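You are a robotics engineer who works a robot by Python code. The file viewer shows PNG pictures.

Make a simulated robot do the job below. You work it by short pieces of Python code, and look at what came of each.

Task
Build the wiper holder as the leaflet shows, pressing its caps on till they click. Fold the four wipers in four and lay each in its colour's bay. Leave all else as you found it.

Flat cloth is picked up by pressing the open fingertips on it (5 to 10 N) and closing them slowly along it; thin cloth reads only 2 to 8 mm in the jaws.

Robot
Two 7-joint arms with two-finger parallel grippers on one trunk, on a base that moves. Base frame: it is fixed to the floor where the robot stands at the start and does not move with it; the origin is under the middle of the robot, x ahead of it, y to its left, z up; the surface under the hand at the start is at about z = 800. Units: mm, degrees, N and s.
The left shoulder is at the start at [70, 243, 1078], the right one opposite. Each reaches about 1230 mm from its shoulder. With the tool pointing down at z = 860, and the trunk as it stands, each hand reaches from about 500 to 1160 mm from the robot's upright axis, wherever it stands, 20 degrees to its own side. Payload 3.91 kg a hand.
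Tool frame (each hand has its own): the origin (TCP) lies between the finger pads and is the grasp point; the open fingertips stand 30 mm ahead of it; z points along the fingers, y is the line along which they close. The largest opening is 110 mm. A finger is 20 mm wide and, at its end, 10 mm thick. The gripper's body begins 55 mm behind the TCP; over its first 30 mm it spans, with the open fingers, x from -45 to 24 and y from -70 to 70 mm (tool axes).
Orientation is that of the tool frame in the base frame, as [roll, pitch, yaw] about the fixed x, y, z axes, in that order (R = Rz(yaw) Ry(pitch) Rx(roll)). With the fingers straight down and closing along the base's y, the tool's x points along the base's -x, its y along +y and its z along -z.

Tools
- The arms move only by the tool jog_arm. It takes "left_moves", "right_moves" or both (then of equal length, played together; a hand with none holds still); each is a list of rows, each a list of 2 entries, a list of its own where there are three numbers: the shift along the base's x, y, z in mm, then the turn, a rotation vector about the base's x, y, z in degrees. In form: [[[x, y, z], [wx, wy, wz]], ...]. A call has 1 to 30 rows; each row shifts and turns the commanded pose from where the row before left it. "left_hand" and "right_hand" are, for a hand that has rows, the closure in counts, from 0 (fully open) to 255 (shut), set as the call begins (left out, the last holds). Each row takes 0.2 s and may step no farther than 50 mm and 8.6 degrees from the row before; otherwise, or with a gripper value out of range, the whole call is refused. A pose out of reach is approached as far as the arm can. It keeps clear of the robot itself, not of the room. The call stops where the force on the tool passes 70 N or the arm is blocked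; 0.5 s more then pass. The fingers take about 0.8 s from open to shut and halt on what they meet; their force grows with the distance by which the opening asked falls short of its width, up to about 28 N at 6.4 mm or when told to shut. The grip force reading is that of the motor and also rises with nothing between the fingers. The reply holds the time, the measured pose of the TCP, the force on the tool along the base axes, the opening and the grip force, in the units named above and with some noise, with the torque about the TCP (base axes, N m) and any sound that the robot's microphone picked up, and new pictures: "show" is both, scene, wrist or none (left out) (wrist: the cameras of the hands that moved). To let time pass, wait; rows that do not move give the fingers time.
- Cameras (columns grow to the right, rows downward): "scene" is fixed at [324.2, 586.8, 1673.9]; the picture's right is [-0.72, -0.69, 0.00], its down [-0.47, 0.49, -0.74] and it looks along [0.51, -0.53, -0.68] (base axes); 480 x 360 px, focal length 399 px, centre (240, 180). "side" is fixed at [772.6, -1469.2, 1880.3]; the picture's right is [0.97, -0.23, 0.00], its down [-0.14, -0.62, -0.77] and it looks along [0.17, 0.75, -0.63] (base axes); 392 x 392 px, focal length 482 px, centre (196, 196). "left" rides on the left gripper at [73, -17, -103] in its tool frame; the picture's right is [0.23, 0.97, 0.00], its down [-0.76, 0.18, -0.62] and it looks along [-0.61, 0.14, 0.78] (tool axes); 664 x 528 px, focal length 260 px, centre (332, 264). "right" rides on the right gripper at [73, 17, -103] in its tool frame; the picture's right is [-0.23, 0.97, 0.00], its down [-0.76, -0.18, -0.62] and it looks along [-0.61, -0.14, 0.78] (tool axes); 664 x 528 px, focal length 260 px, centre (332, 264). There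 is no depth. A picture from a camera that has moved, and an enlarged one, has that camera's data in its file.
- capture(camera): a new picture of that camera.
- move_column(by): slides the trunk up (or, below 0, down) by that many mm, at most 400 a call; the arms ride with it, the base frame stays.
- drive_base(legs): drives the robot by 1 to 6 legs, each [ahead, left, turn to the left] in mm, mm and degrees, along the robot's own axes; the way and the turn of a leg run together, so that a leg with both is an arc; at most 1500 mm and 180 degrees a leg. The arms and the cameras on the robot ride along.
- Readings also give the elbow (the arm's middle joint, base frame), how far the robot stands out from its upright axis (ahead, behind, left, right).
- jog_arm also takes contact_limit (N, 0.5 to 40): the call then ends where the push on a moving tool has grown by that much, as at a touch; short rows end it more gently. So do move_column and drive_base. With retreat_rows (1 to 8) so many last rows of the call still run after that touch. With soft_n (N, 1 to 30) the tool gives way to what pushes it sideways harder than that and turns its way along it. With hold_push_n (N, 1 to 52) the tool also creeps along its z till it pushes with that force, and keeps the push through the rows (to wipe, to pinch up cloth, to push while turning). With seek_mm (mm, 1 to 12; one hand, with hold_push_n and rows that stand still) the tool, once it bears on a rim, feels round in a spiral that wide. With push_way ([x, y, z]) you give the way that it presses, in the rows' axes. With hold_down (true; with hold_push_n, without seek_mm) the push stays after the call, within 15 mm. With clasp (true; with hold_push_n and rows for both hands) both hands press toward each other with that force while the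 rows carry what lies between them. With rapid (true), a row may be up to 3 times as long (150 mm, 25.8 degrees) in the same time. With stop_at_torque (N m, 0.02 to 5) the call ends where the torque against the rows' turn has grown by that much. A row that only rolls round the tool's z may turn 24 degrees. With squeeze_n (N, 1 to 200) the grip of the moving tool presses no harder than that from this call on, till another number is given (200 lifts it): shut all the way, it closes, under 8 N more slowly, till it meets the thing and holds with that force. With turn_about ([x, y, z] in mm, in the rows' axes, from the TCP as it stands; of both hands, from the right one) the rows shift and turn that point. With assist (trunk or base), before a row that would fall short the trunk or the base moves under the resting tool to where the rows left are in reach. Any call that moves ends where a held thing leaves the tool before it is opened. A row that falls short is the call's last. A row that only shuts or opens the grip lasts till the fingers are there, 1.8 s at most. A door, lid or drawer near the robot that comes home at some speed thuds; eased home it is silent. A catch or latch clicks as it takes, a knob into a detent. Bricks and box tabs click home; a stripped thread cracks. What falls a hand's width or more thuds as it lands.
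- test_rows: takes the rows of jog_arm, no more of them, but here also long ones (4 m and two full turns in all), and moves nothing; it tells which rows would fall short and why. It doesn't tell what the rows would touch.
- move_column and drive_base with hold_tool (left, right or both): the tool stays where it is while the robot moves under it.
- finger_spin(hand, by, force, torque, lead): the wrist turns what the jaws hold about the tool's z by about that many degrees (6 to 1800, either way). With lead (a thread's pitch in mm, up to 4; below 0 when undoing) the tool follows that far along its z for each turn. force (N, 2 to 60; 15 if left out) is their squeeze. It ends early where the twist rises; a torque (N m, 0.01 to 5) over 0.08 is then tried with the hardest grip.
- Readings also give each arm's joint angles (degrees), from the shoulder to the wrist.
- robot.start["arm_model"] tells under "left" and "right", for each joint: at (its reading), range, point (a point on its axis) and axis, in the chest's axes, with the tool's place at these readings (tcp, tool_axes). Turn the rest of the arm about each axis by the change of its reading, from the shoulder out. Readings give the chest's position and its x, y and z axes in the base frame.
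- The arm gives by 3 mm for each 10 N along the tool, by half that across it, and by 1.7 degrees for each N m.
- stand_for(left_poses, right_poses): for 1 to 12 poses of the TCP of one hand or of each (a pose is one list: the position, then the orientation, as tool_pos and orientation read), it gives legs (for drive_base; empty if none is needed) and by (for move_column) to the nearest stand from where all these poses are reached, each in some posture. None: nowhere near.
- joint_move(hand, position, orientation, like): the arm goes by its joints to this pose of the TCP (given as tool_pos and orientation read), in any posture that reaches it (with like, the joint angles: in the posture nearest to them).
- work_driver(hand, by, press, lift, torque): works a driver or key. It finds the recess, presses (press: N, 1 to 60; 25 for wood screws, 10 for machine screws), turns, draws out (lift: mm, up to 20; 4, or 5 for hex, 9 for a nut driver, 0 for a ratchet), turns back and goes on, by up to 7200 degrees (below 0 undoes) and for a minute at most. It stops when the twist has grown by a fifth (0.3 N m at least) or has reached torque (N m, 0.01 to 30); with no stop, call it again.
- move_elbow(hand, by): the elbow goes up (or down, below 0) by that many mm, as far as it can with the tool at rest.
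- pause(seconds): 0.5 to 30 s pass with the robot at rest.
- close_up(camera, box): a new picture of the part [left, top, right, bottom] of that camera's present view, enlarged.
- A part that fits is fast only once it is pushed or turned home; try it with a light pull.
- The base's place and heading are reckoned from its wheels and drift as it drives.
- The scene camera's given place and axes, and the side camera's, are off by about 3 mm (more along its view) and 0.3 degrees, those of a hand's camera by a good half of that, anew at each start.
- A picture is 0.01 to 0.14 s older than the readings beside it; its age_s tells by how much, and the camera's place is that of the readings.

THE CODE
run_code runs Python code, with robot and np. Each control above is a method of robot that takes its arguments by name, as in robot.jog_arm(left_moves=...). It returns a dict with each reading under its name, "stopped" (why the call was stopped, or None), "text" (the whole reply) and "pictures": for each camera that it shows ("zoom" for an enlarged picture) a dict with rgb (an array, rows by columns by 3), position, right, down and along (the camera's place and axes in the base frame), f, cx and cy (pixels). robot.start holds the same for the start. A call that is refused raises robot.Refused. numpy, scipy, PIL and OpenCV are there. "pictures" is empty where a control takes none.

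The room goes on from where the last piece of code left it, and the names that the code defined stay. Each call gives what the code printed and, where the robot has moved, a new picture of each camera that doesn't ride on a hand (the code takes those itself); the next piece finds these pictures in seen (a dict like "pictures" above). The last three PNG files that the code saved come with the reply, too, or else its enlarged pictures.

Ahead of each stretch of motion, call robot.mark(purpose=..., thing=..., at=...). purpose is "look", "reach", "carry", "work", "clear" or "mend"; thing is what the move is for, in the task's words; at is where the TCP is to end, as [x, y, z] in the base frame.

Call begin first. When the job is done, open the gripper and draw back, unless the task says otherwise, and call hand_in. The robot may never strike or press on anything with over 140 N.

Request:
begin()

```text
The code runs in /workdir/runs/start0.
clock: 0.0
left_tool_pos: [692.9, 134.5, 980.4]
left_orientation: [179.9, -0.1, -180.0]
left_wrist_force: [0.0, 0.0, 0.0]
left_moment: [0.0, 0.0, 0.0]
left_finger_gap: 110.0
left_grasp_force: 0.0
left_joint angles: [92.1, 43.7, -81.4, 113.9, -84.9, 98.4, -109.3]
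left_elbow: [485.0, 590.0, 1099.0]
right_tool_pos: [689.6, -611.3, 1022.7]
right_orientation: [180.0, -0.1, -180.0]
right_wrist_force: [0.0, 0.0, 0.0]
right_moment: [0.0, 0.0, 0.0]
right_finger_gap: 110.0
right_grasp_force: 0.1
right_joint angles: [-22.6, 116.0, 18.3, 100.1, 112.5, -79.6, 17.4]
right_elbow: [198.0, -723.0, 1293.0]
trunk travel left (down, up): [-523.0, 417.0]
robot x, y, heading: [-1.3, -3.7, 0.2]
stands out: [750.0, 270.0, 670.0, 820.0]
chest position: [9.0, -2.4, 1077.3]
chest axes: [[1.0, 0.0001, -0.0084], [-0.0001, 1.0, 0.0022], [0.0084, -0.0022, 1.0]]
at 0 s; pictures: scene, side
```

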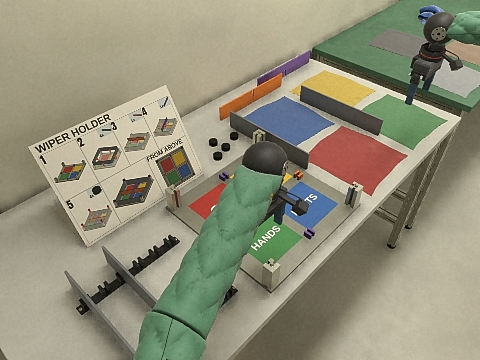

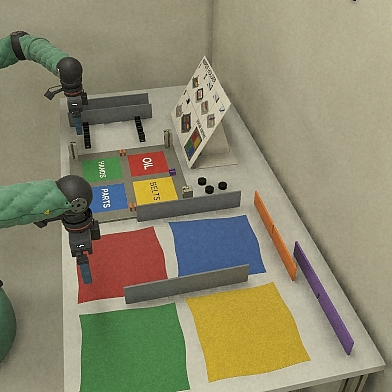

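```python
from PIL import Image
import os, json
print(robot.start.keys())
print(robot.start['text'] if 'text' in robot.start else '')
def save(p,name):
    Image.fromarray(p['rgb']).save(name)
r=robot.close_up(camera='scene', box=[20,80,210,250])
p=r['pictures']['zoom']; print(p['rgb'].shape, {k:v for k,v in p.items() if k!='rgb'})
save(p,'leaf.png')
r=robot.capture(camera='left'); save(r['pictures']['left'],'l.png'); print({k:v for k,v in r['pictures']['left'].items() if k!='rgb'})
r=robot.capture(camera='right'); save(r['pictures']['right'],'r.png')
```

```text
dict_keys(['stopped', 'text', 'clock', 'left_tool_pos', 'left_orientation', 'left_wrist_force', 'left_moment', 'left_finger_gap', 'left_grasp_force', 'left_joint angles', 'left_elbow', 'right_tool_pos', 'right_orientation', 'right_wrist_force', 'right_moment', 'right_finger_gap', 'right_grasp_force', 'right_joint angles', 'right_elbow', 'trunk travel left (down, up)', 'robot x, y, heading', 'stands out', 'chest position', 'chest axes', 'pictures', 'arm_model'])
clock: 0.0
left_tool_pos: [692.9, 134.5, 980.4]
left_orientation: [179.9, -0.1, -180.0]
left_wrist_force: [0.0, 0.0, 0.0]
left_moment: [0.0, 0.0, 0.0]
left_finger_gap: 110.0
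left_grasp_force: 0.0
left_joint angles: [92.1, 43.7, -81.4, 113.9, -84.9, 98.4, -109.3]
left_elbow: [485.0, 590.0, 1099.0]
right_tool_pos: [689.6, -611.3, 1022.7]
right_orientation: [180.0, -0.1, -180.0]
right_wrist_force: [0.0, 0.0, 0.0]
right_moment: [0.0, 0.0, 0.0]
right_finger_gap: 110.0
right_grasp_force: 0.1
right_joint angles: [-22.6, 116.0, 18.3, 100.1, 112.5, -79.6, 17.4]
right_elbow: [198.0, -723.0, 1293.0]
trunk travel left (down, up): [-523.0, 417.0]
robot x, y, heading: [-1.3, -3.7, 0.2]
stands out: [750.0, 270.0, 670.0, 820.0]
chest position: [9.0, -2.4, 1077.3]
chest axes: [[1.0, 0.0001, -0.0084], [-0.0001, 1.0, 0.0022], [0.0084, -0.0022, 1.0]]
(360, 480, 3) {'position': array([ 324.2,  586.8, 1673.9]), 'right': array([-0.7241, -0.6897,  0.    ]), 'down': array([-0.4673,  0.4906, -0.7355]), 'along': array([ 0.5072, -0.5326, -0.6775]), 'f': 844.7, 'cx': 504.7, 'cy': 211.8, 'age_s': 0.017}
{'position': array([ 619.7,  117.4, 1083.2]), 'right': array([-0.2265,  0.974 ,  0.0011]), 'down': array([0.7622, 0.1766, 0.6228]), 'along': array([ 0.6064,  0.142 , -0.7824]), 'f': 260.3, 'cx': 332.0, 'cy': 264.0, 'age_s': 0.046}
at 0 s; pictures: leaf.png, l.png, r.png
```

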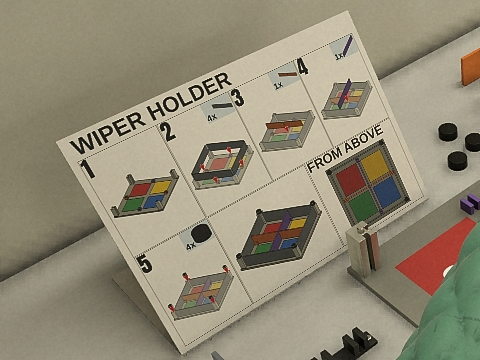

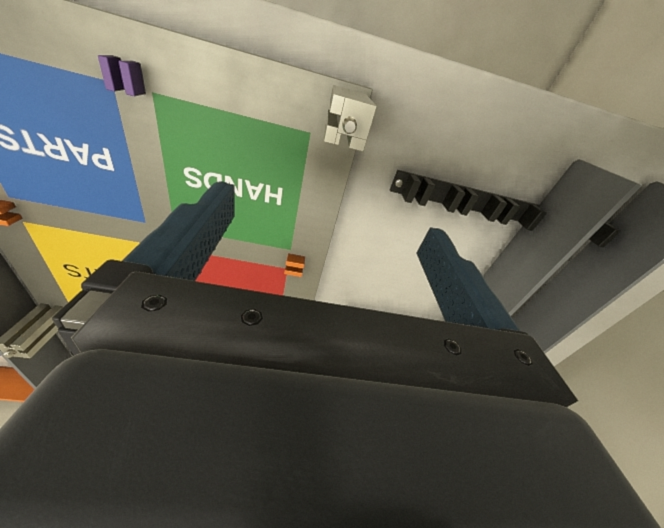

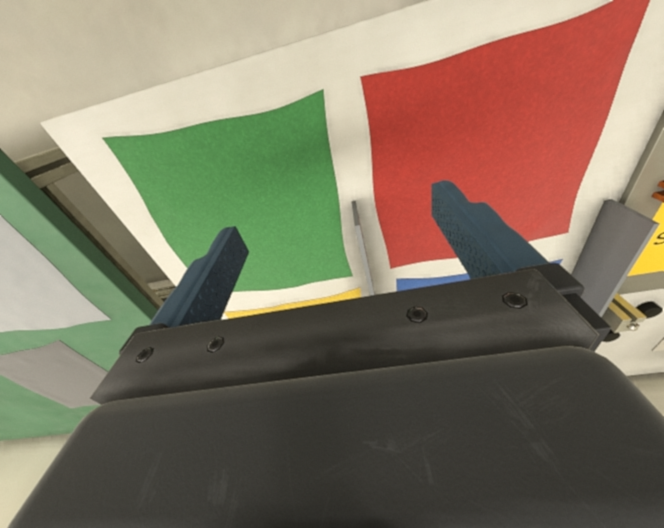

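```python
def zoom(cam,box,name,scale=2):
    r=robot.close_up(camera=cam, box=box)
    p=r['pictures']['zoom']
    im=Image.fromarray(p['rgb'])
    if scale!=1: im=im.resize((im.width*scale,im.height*scale),Image.LANCZOS)
    im.save(name)
    return p
z1=zoom('scene',[45,130,125,190],'a.png')
z2=zoom('scene',[110,95,190,155],'b.png')
z3=zoom('scene',[60,175,140,235],'c.png')
```

```text
at 0 s; pictures: a.png, b.png, c.png
```

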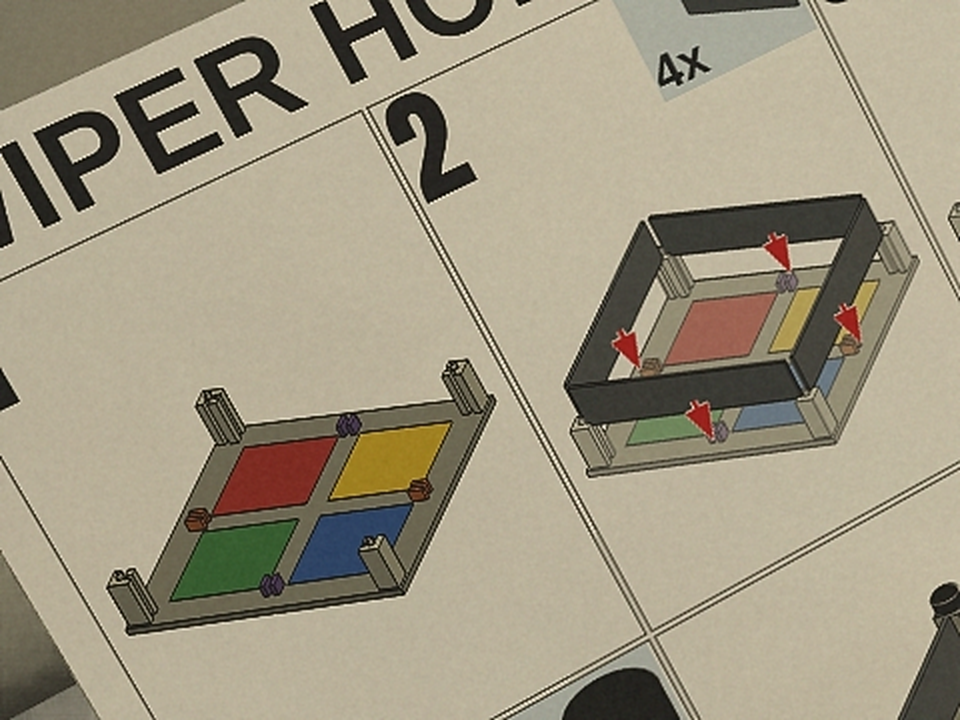

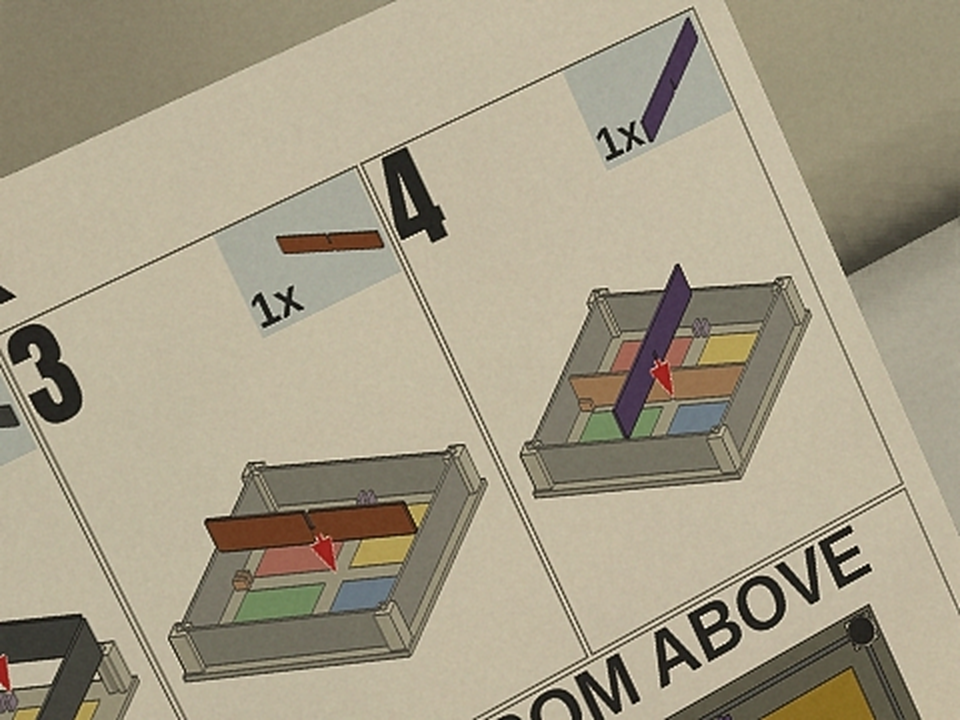

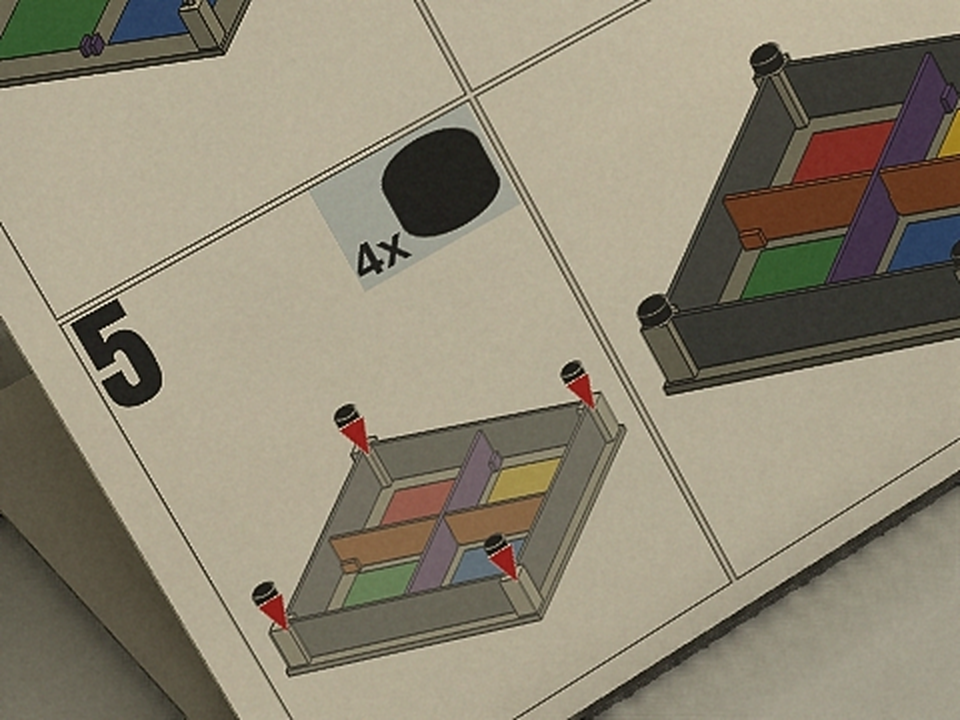

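```python
z1=zoom('scene',[105,150,195,215],'a.png')
z2=zoom('side',[60,125,210,235],'b.png')
z3=zoom('side',[55,75,170,165],'c.png')
```

```text
at 0 s; pictures: a.png, b.png, c.png
```

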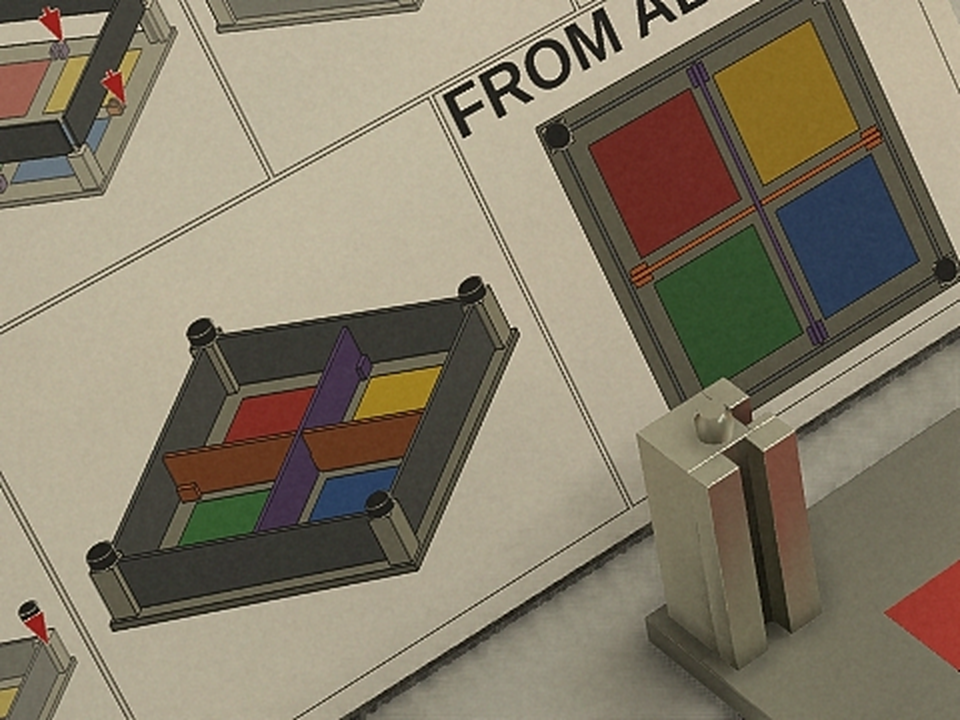

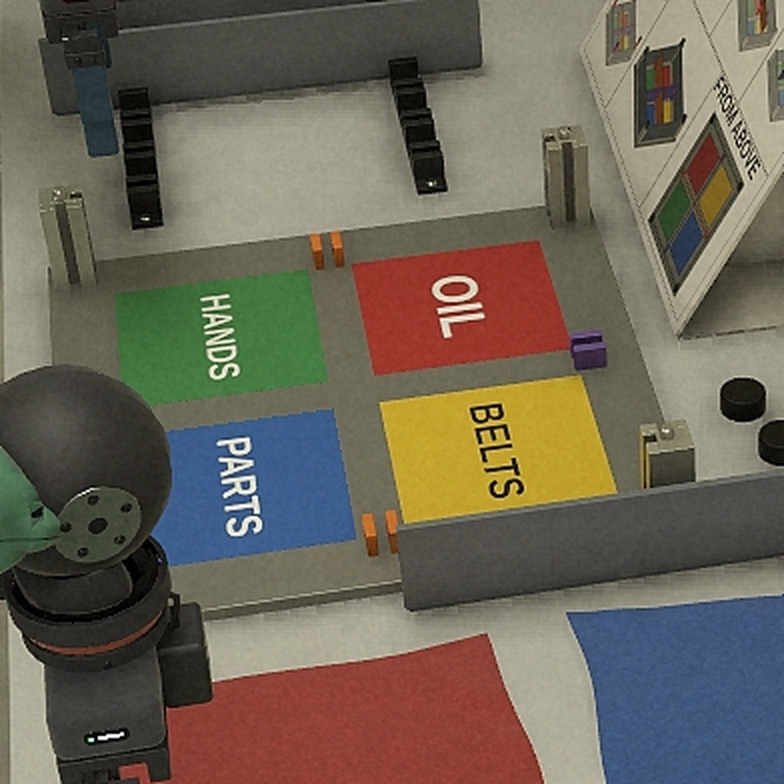

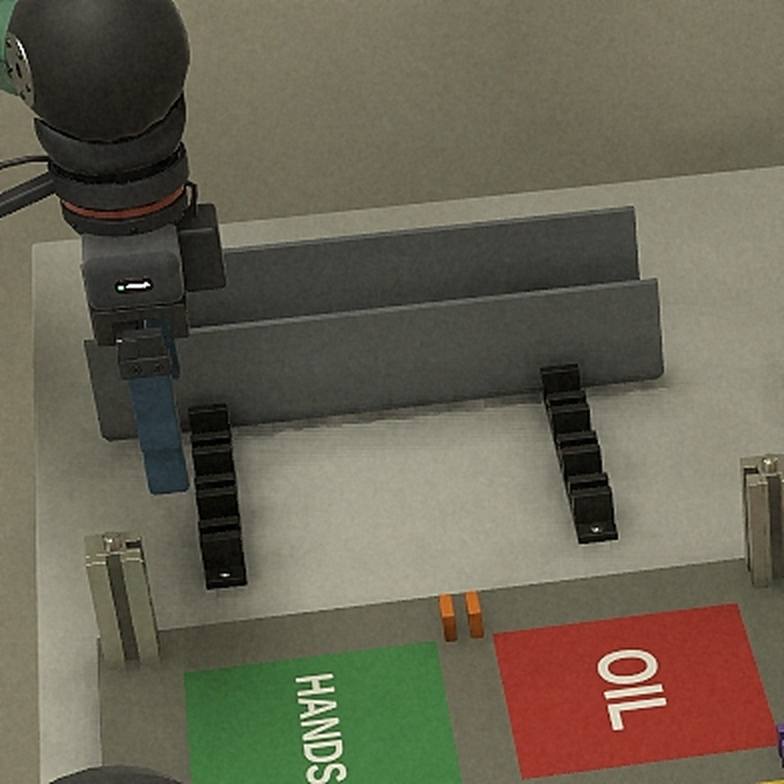

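```python
z1=zoom('scene',[205,40,325,130],'a.png')
z2=zoom('side',[235,180,392,370],'b.png')
z3=zoom('scene',[190,100,320,200],'c.png')
```

```text
at 0 s; pictures: a.png, b.png, c.png
```

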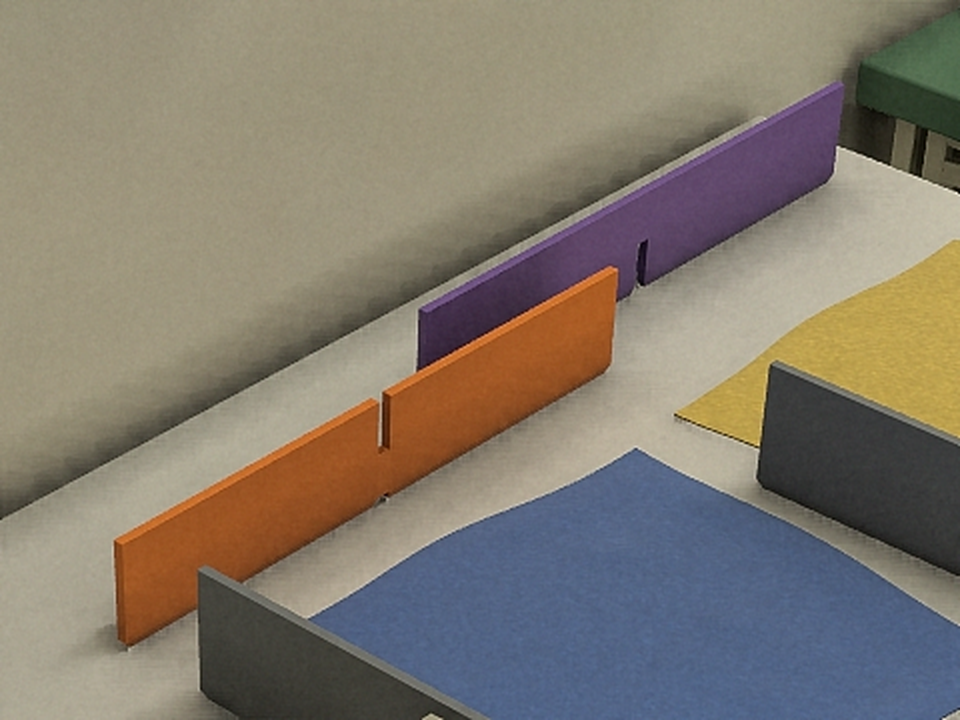

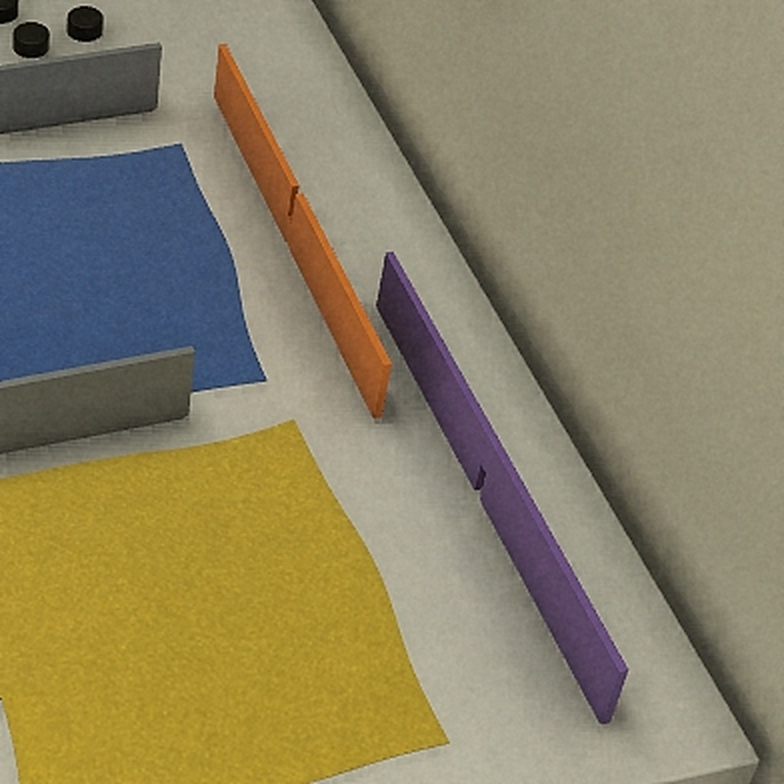

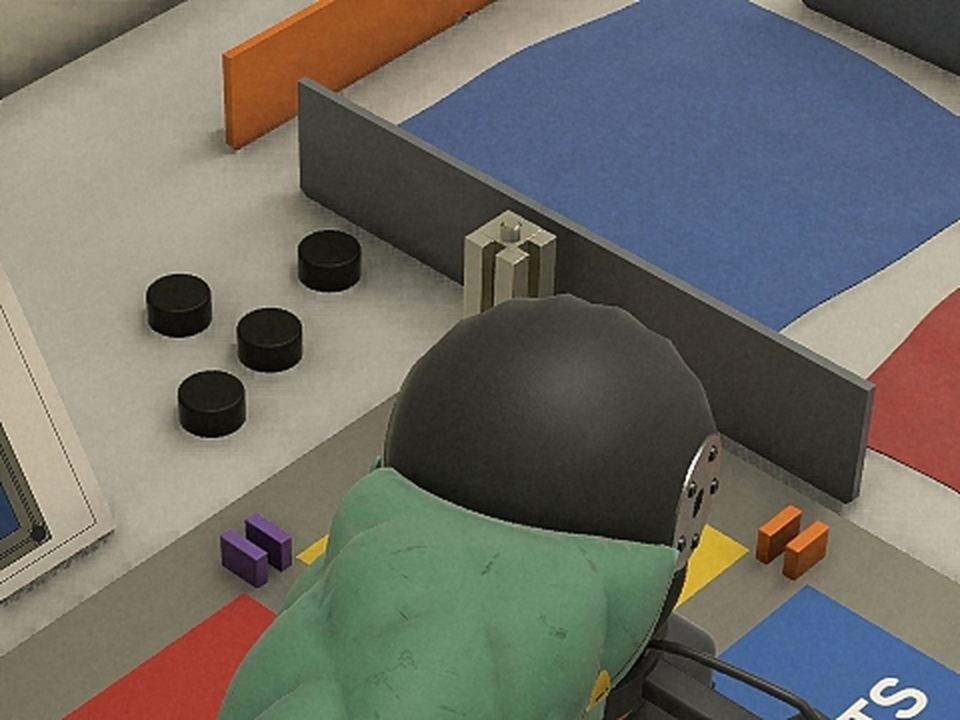

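```python
import cv2
from scipy.spatial.transform import Rotation as Rot
from scipy.optimize import least_squares
np.set_printoptions(precision=1,suppress=True,linewidth=160)
Z={}
def zoom(cam,box,name,scale=2):
    r=robot.close_up(camera=cam, box=box)
    p=dict(r['pictures']['zoom'])
    im=Image.fromarray(p['rgb'])
    if scale!=1: im=im.resize((im.width*scale,im.height*scale),Image.LANCZOS)
    im.save(name+'.png')
    p['rgb']=np.array(im); p['f']*=scale; p['cx']*=scale; p['cy']*=scale
    Z[name]=p
    return p
def ray(p,u,v):
    d=np.array(p['along'])+np.array(p['right'])*(u-p['cx'])/p['f']+np.array(p['down'])*(v-p['cy'])/p['f']
    return np.array(p['position'],float), d/np.linalg.norm(d)
def onz(p,u,v,z):
    o,d=ray(p,u,v); return o+d*(z-o[2])/d[2]
def proj(p,X):
    d=np.asarray(X,float)-np.array(p['position'])
    w=d@np.array(p['along'])
    return np.stack([p['cx']+p['f']*(d@np.array(p['right']))/w, p['cy']+p['f']*(d@np.array(p['down']))/w],-1)
def tri(*obs):
    A=np.zeros((3,3)); b=np.zeros(3); rs=[]
    for p,u,v in obs:
        o,d=ray(p,u,v); M=np.eye(3)-np.outer(d,d); A+=M; b+=M@o; rs.append((o,M))
    X=np.linalg.solve(A,b)
    return X,[round(float(np.linalg.norm(M@(X-o))),1) for o,M in rs]
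S0=robot.start['pictures']
print({k:{kk:vv for kk,vv in v.items() if kk!='rgb'} for k,v in S0.items()})
L0=robot.capture(camera='left')['pictures']['left']; R0=robot.capture(camera='right')['pictures']['right']
zoom('scene',[150,170,230,230],'s1')
zoom('scene',[240,240,320,300],'s2')
zoom('scene',[295,165,375,225],'s3')
```

```text
{'scene': {'position': array([ 324.2,  586.8, 1673.9]), 'right': array([-0.7, -0.7,  0. ]), 'down': array([-0.5,  0.5, -0.7]), 'along': array([ 0.5, -0.5, -0.7]), 'f': 398.9, 'cx': 240.0, 'cy': 180.0, 'age_s': 0.017}, 'right': {'position': array([ 616.6, -595.1, 1125.7]), 'right': array([ 0.2,  1. , -0. ]), 'down': array([ 0.8, -0.2,  0.6]), 'along': array([ 0.6, -0.1, -0.8]), 'f': 260.3, 'cx': 332.0, 'cy': 264.0, 'age_s': 0.027}, 'left': {'position': array([ 619.7,  117.4, 1083.2]), 'right': array([-0.2,  1. ,  0. ]), 'down': array([0.8, 0.2, 0.6]), 'along': array([ 0.6,  0.1, -0.8]), 'f': 260.3, 'cx': 332.0, 'cy': 264.0, 'age_s': 0.046}, 'side': {'position': array([  772.6, -1469.2,  1880.3]), 'right': array([ 1. , -0.2,  0. ]), 'down': array([-0.1, -0.6, -0.8]), 'along': array([ 0.2,  0.8, -0.6]), 'f': 482.2, 'cx': 196.0, 'cy': 196.0, 'age_s': 0.023}}
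at 0 s; pictures: s1.png, s2.png, s3.png
```

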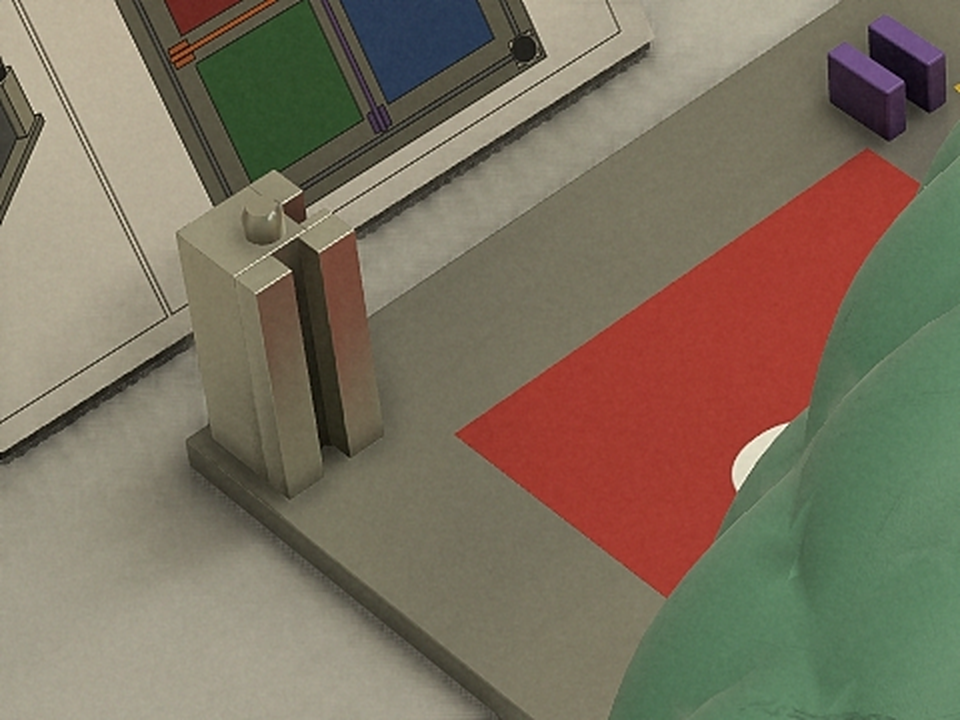

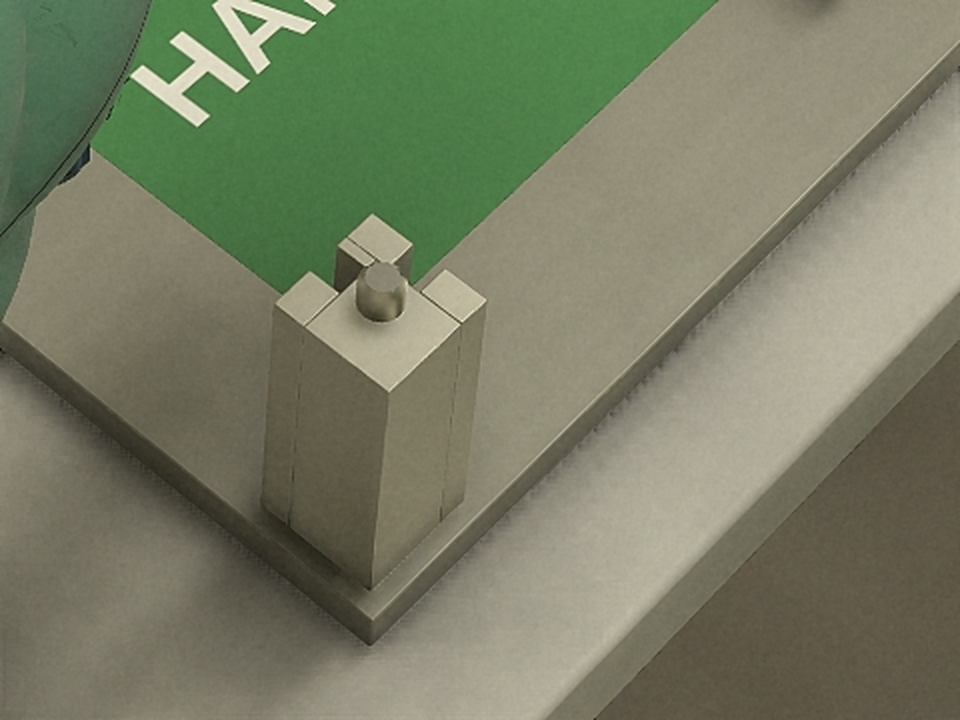

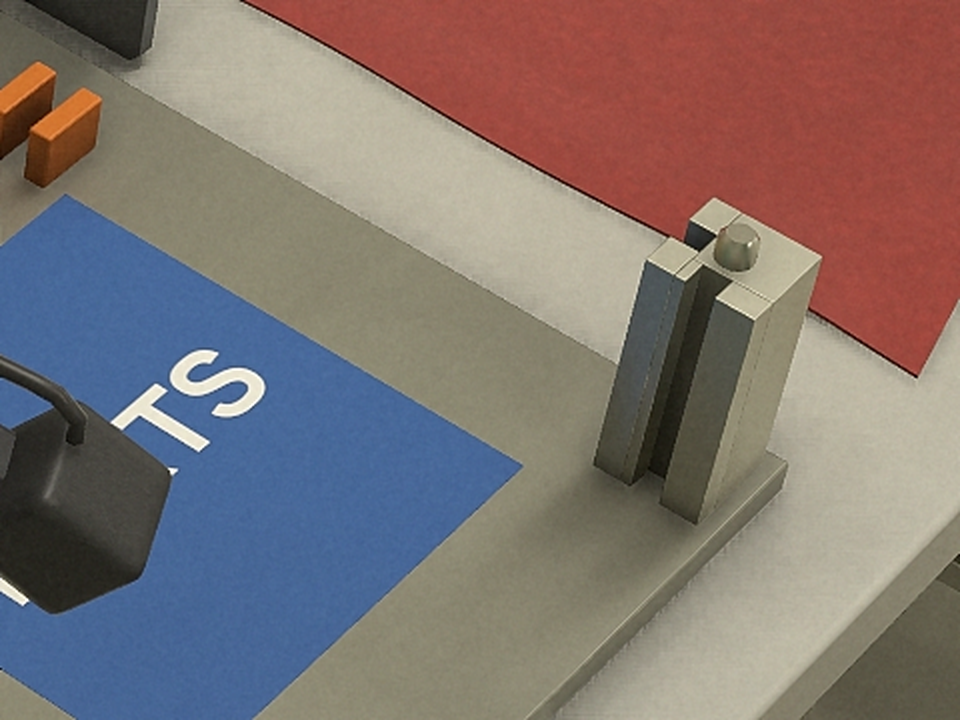

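```python
zoom('side',[60,130,126,196],'d1')
zoom('side',[140,135,206,201],'d2')
zoom('side',[175,160,241,226],'d3')
```

```text
at 0 s; pictures: d1.png, d2.png, d3.png
```

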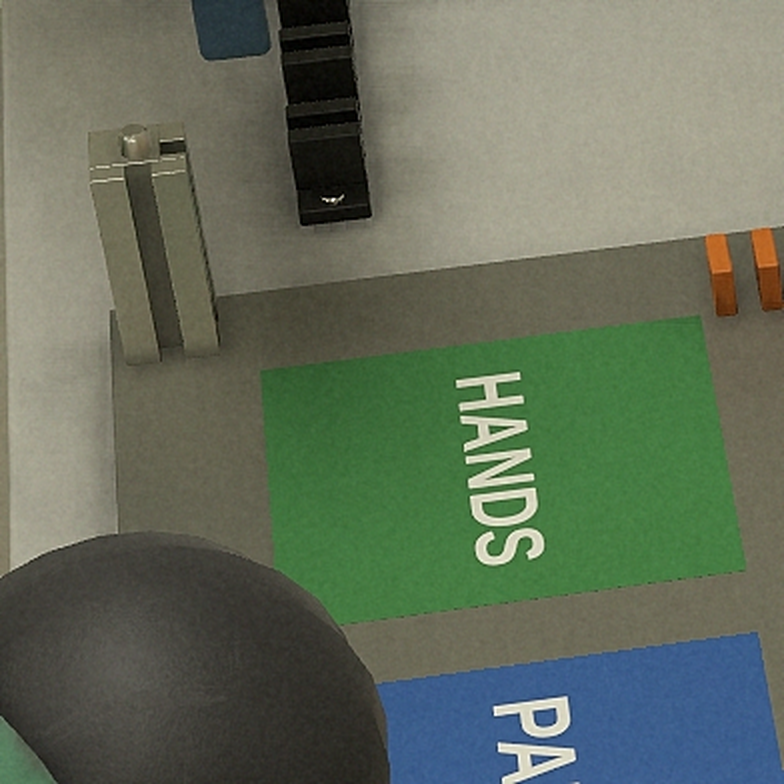

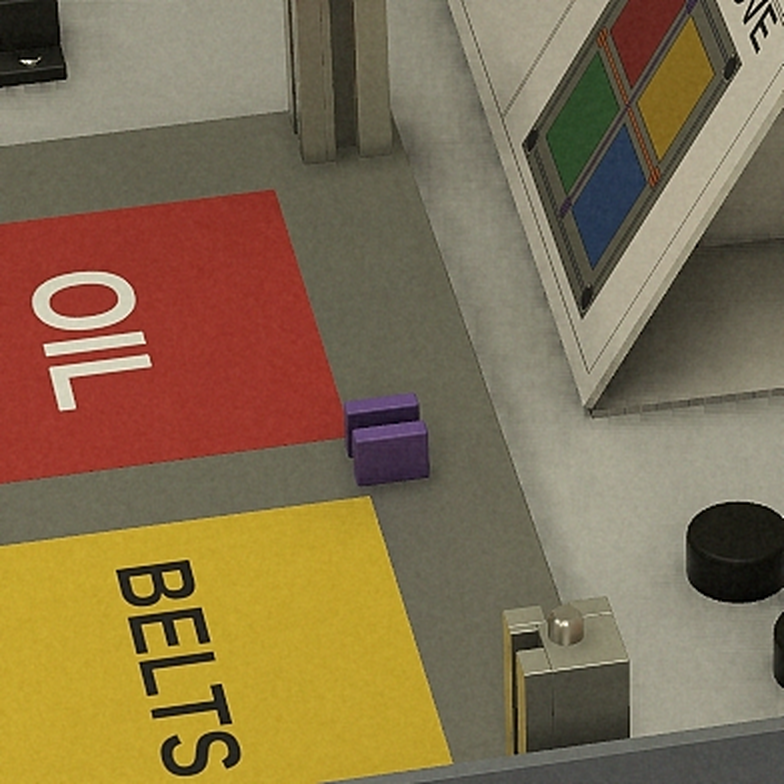

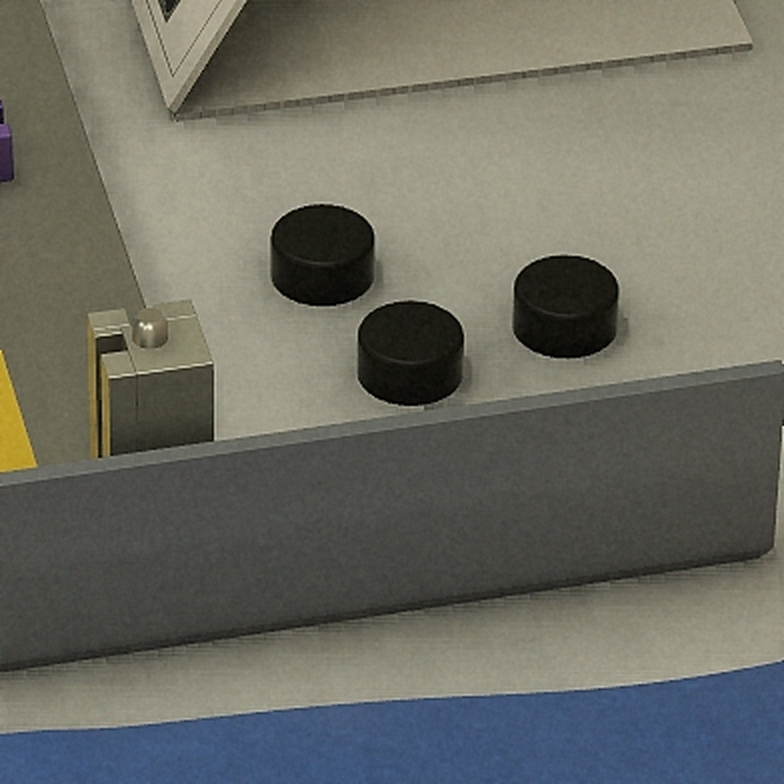

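```python
zoom('left',[290,70,410,165],'l1')
zoom('scene',[205,115,285,175],'s4')
zoom('side',[135,115,201,181],'d4')
```

```text
at 0 s; pictures: l1.png, s4.png, d4.png
```

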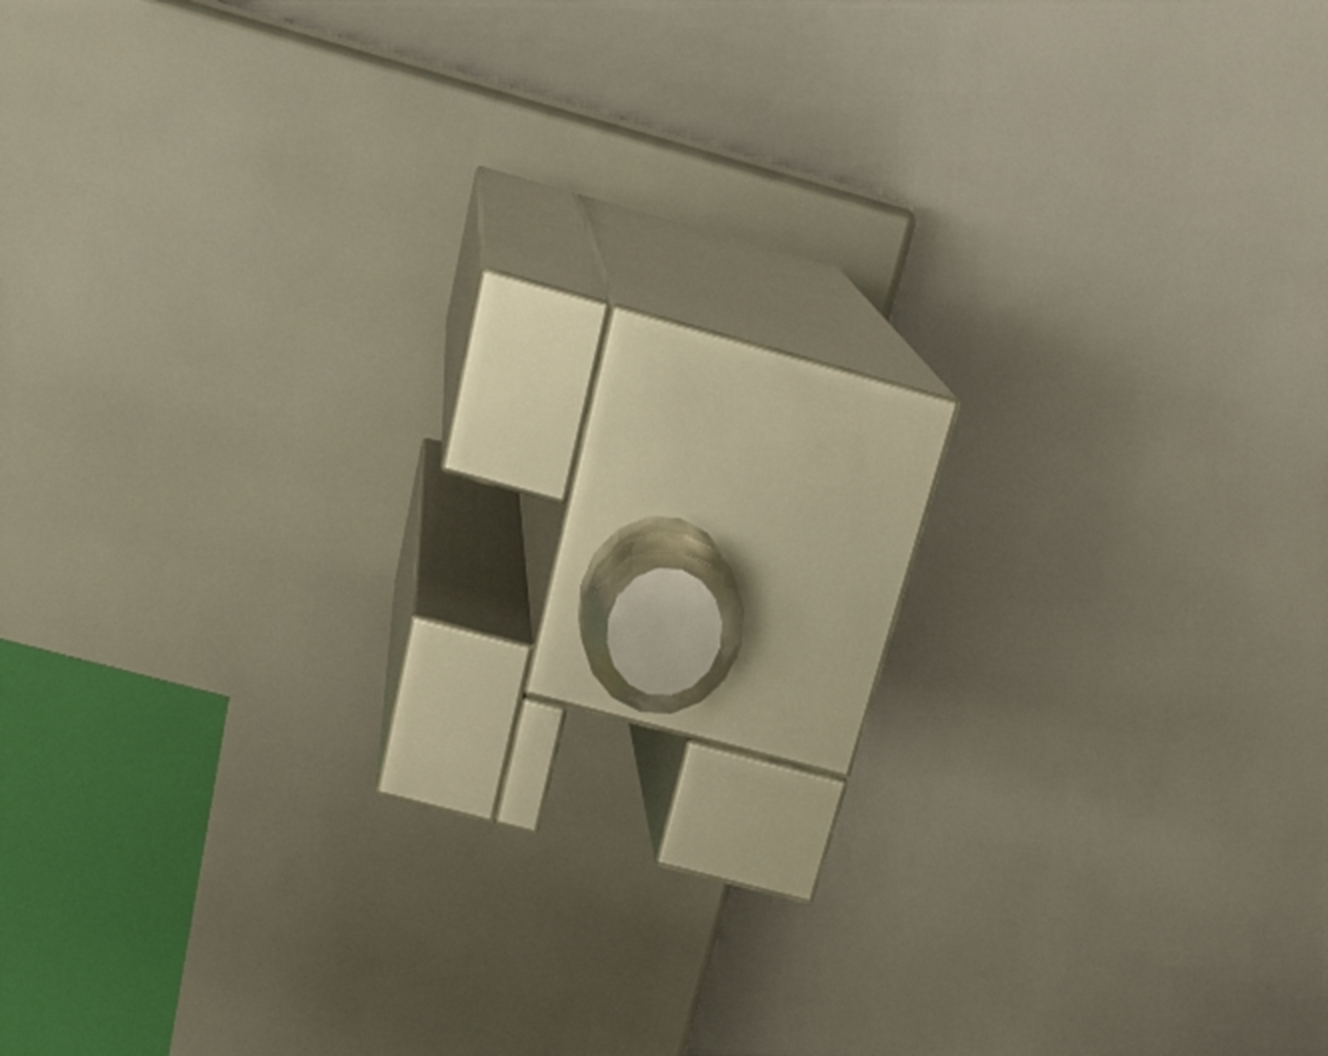

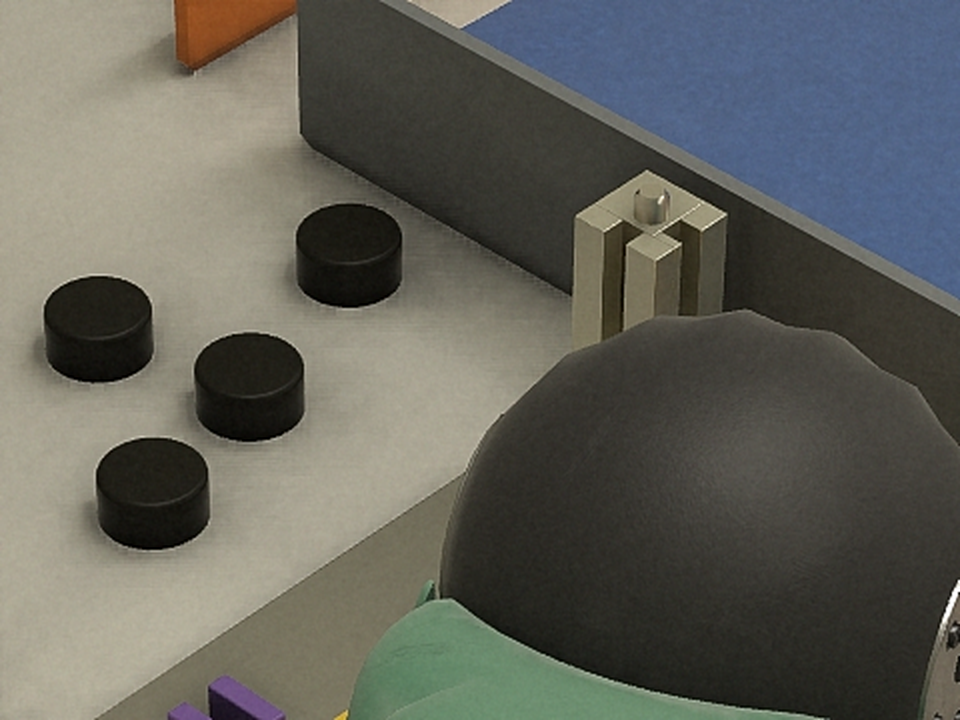

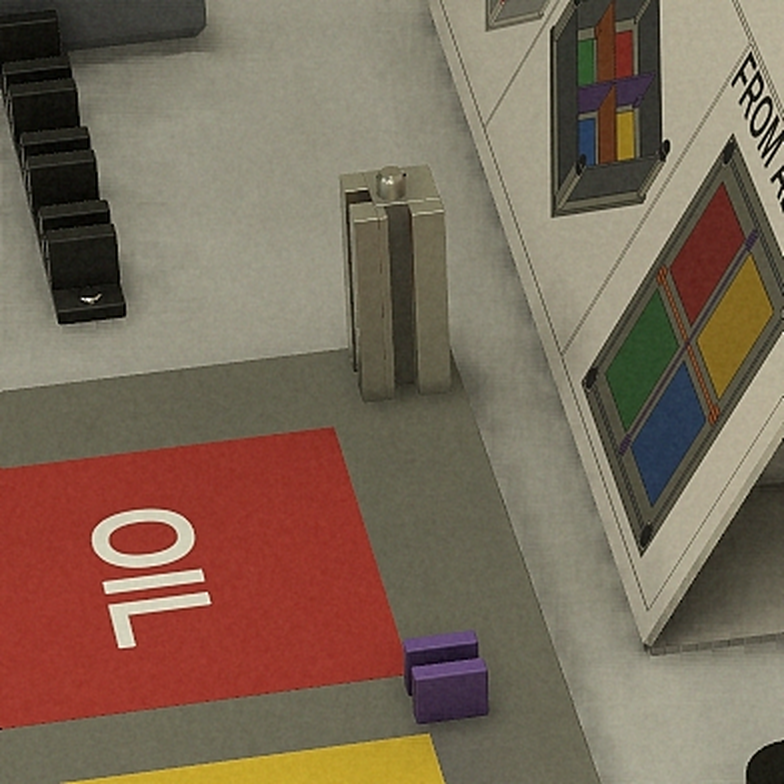

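```python
def T(*o): 
    return tri(*[(Z[n] if isinstance(n,str) else n,u,v) for n,u,v in o])
print('NL',T(('s2',382,276),('d1',134,130),('l1',665,631)))
print('NL sc+side',T(('s2',382,276),('d1',134,130)))
print('NL sc+left',T(('s2',382,276),('l1',665,631)))
print('FL',T(('s1',260,204),('d4',390,172)))
print('FR',T(('s4',651,190),('d2',565,611)))
print('NL post outer corner top',T(('s2',389,391),('l1',957,402),('d1',89,132)))
print('base corner top',T(('s2',372,617),('l1',912,213),('d1',111,312)))
print('red corner FL',T(('s1',455,434),('d4',334,428)))
print('green corner',T(('l1',229,697),('d1',261,370)))
print('caps', T(('s4',153,470),('d3',323,234)),T(('s4',249,364),('d3',411,331)),T(('s4',98,307),('d3',566,284)))
```

```text
NL (array([656.7, 133.8, 891.7]), [4.0, 5.8, 5.7])
NL sc+side (array([659.4, 129.7, 891.6]), [3.4, 3.4])
NL sc+left (array([650.6, 136.4, 903.6]), [0.3, 0.3])
FL (array([1030.1,  127.6,  892.8]), [0.8, 0.8])
FR (array([1027.7, -243.7,  896. ]), [0.9, 0.9])
NL post outer corner top (array([641.8, 148.5, 884.2]), [3.6, 5.3, 5.8])
base corner top (array([637.3, 152.7, 813. ]), [3.7, 5.8, 5.8])
red corner FL (array([1002.8,  100.4,  813.8]), [1.4, 1.4])
green corner (array([684.7, 111.5, 807.3]), [4.4, 4.4])
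caps (array([1106.9, -124.8,  821.9]), [0.8, 0.8]) (array([1121.2, -177.5,  822.4]), [0.7, 0.7]) (array([1172.4, -166. ,  822.6]), [0.5, 0.5])
at 0 s; pictures: none, as the robot has not moved
```

```python
zoom('scene',[55,225,195,330],'s5')
zoom('side',[55,85,160,190],'d5')
zoom('scene',[290,70,400,152],'s6')
```

```text
at 0 s; pictures: s5.png, d5.png, s6.png
```

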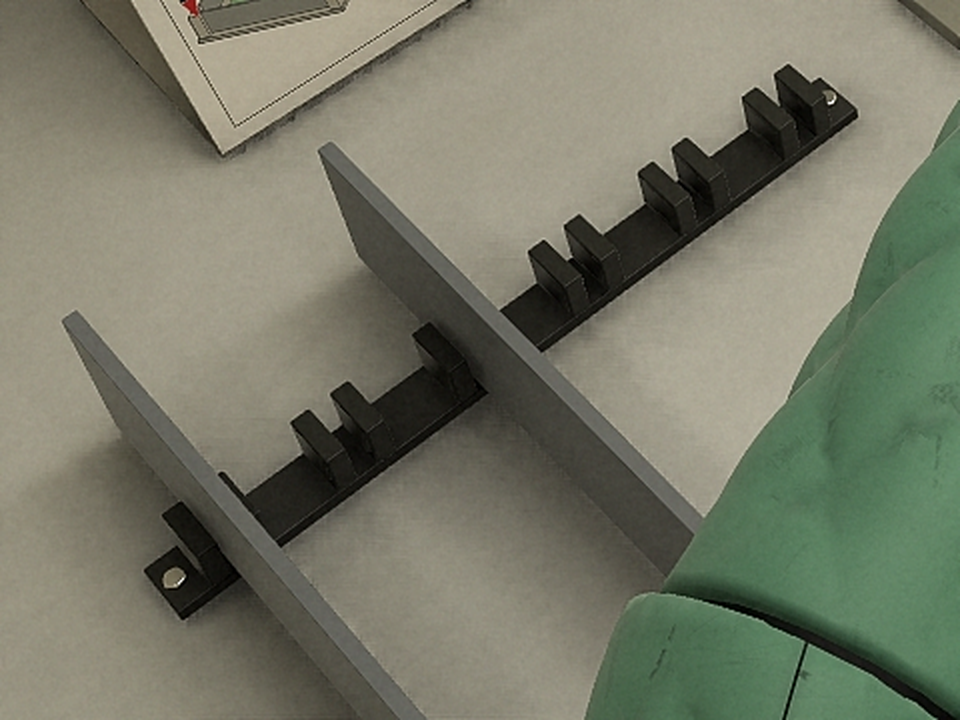

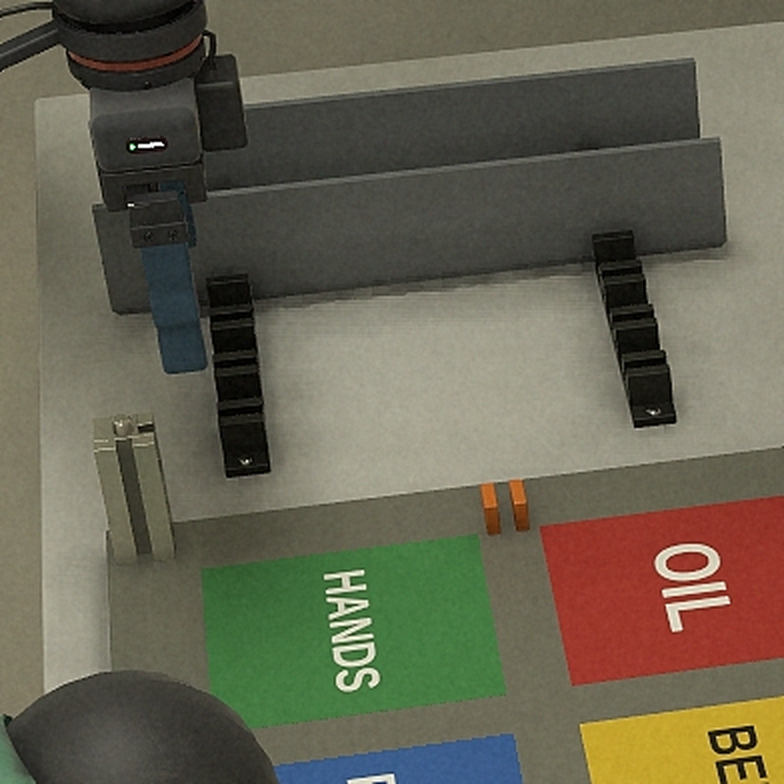

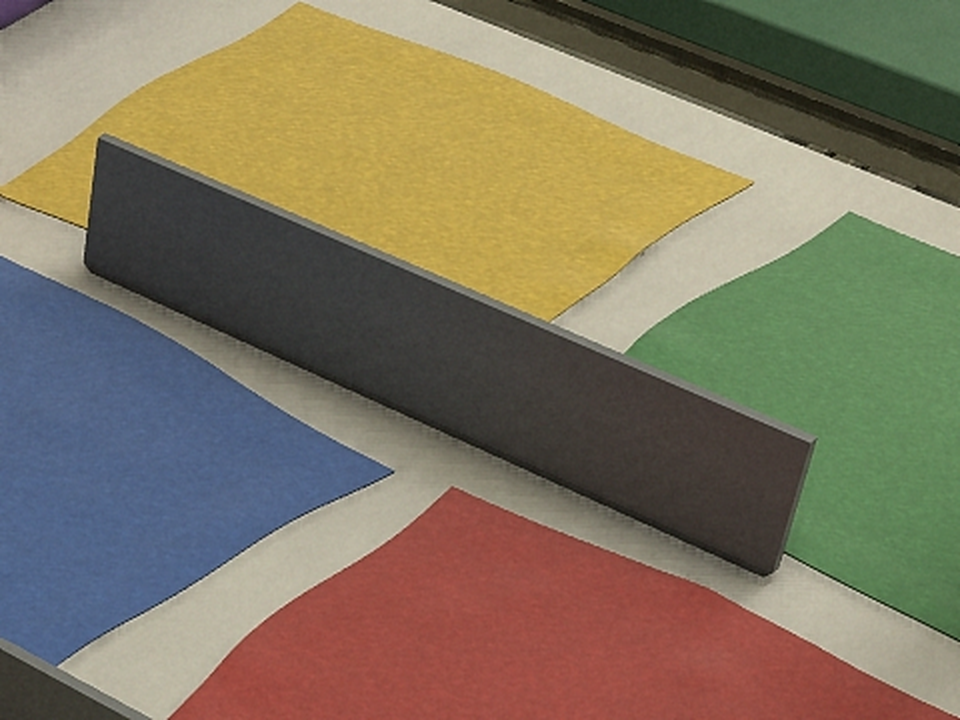

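```python
zoom('side',[115,180,255,320],'d6')
zoom('scene',[215,100,325,182],'s7')
zoom('side',[235,180,365,360],'d7')
```

```text
at 0 s; pictures: d6.png, s7.png, d7.png
```

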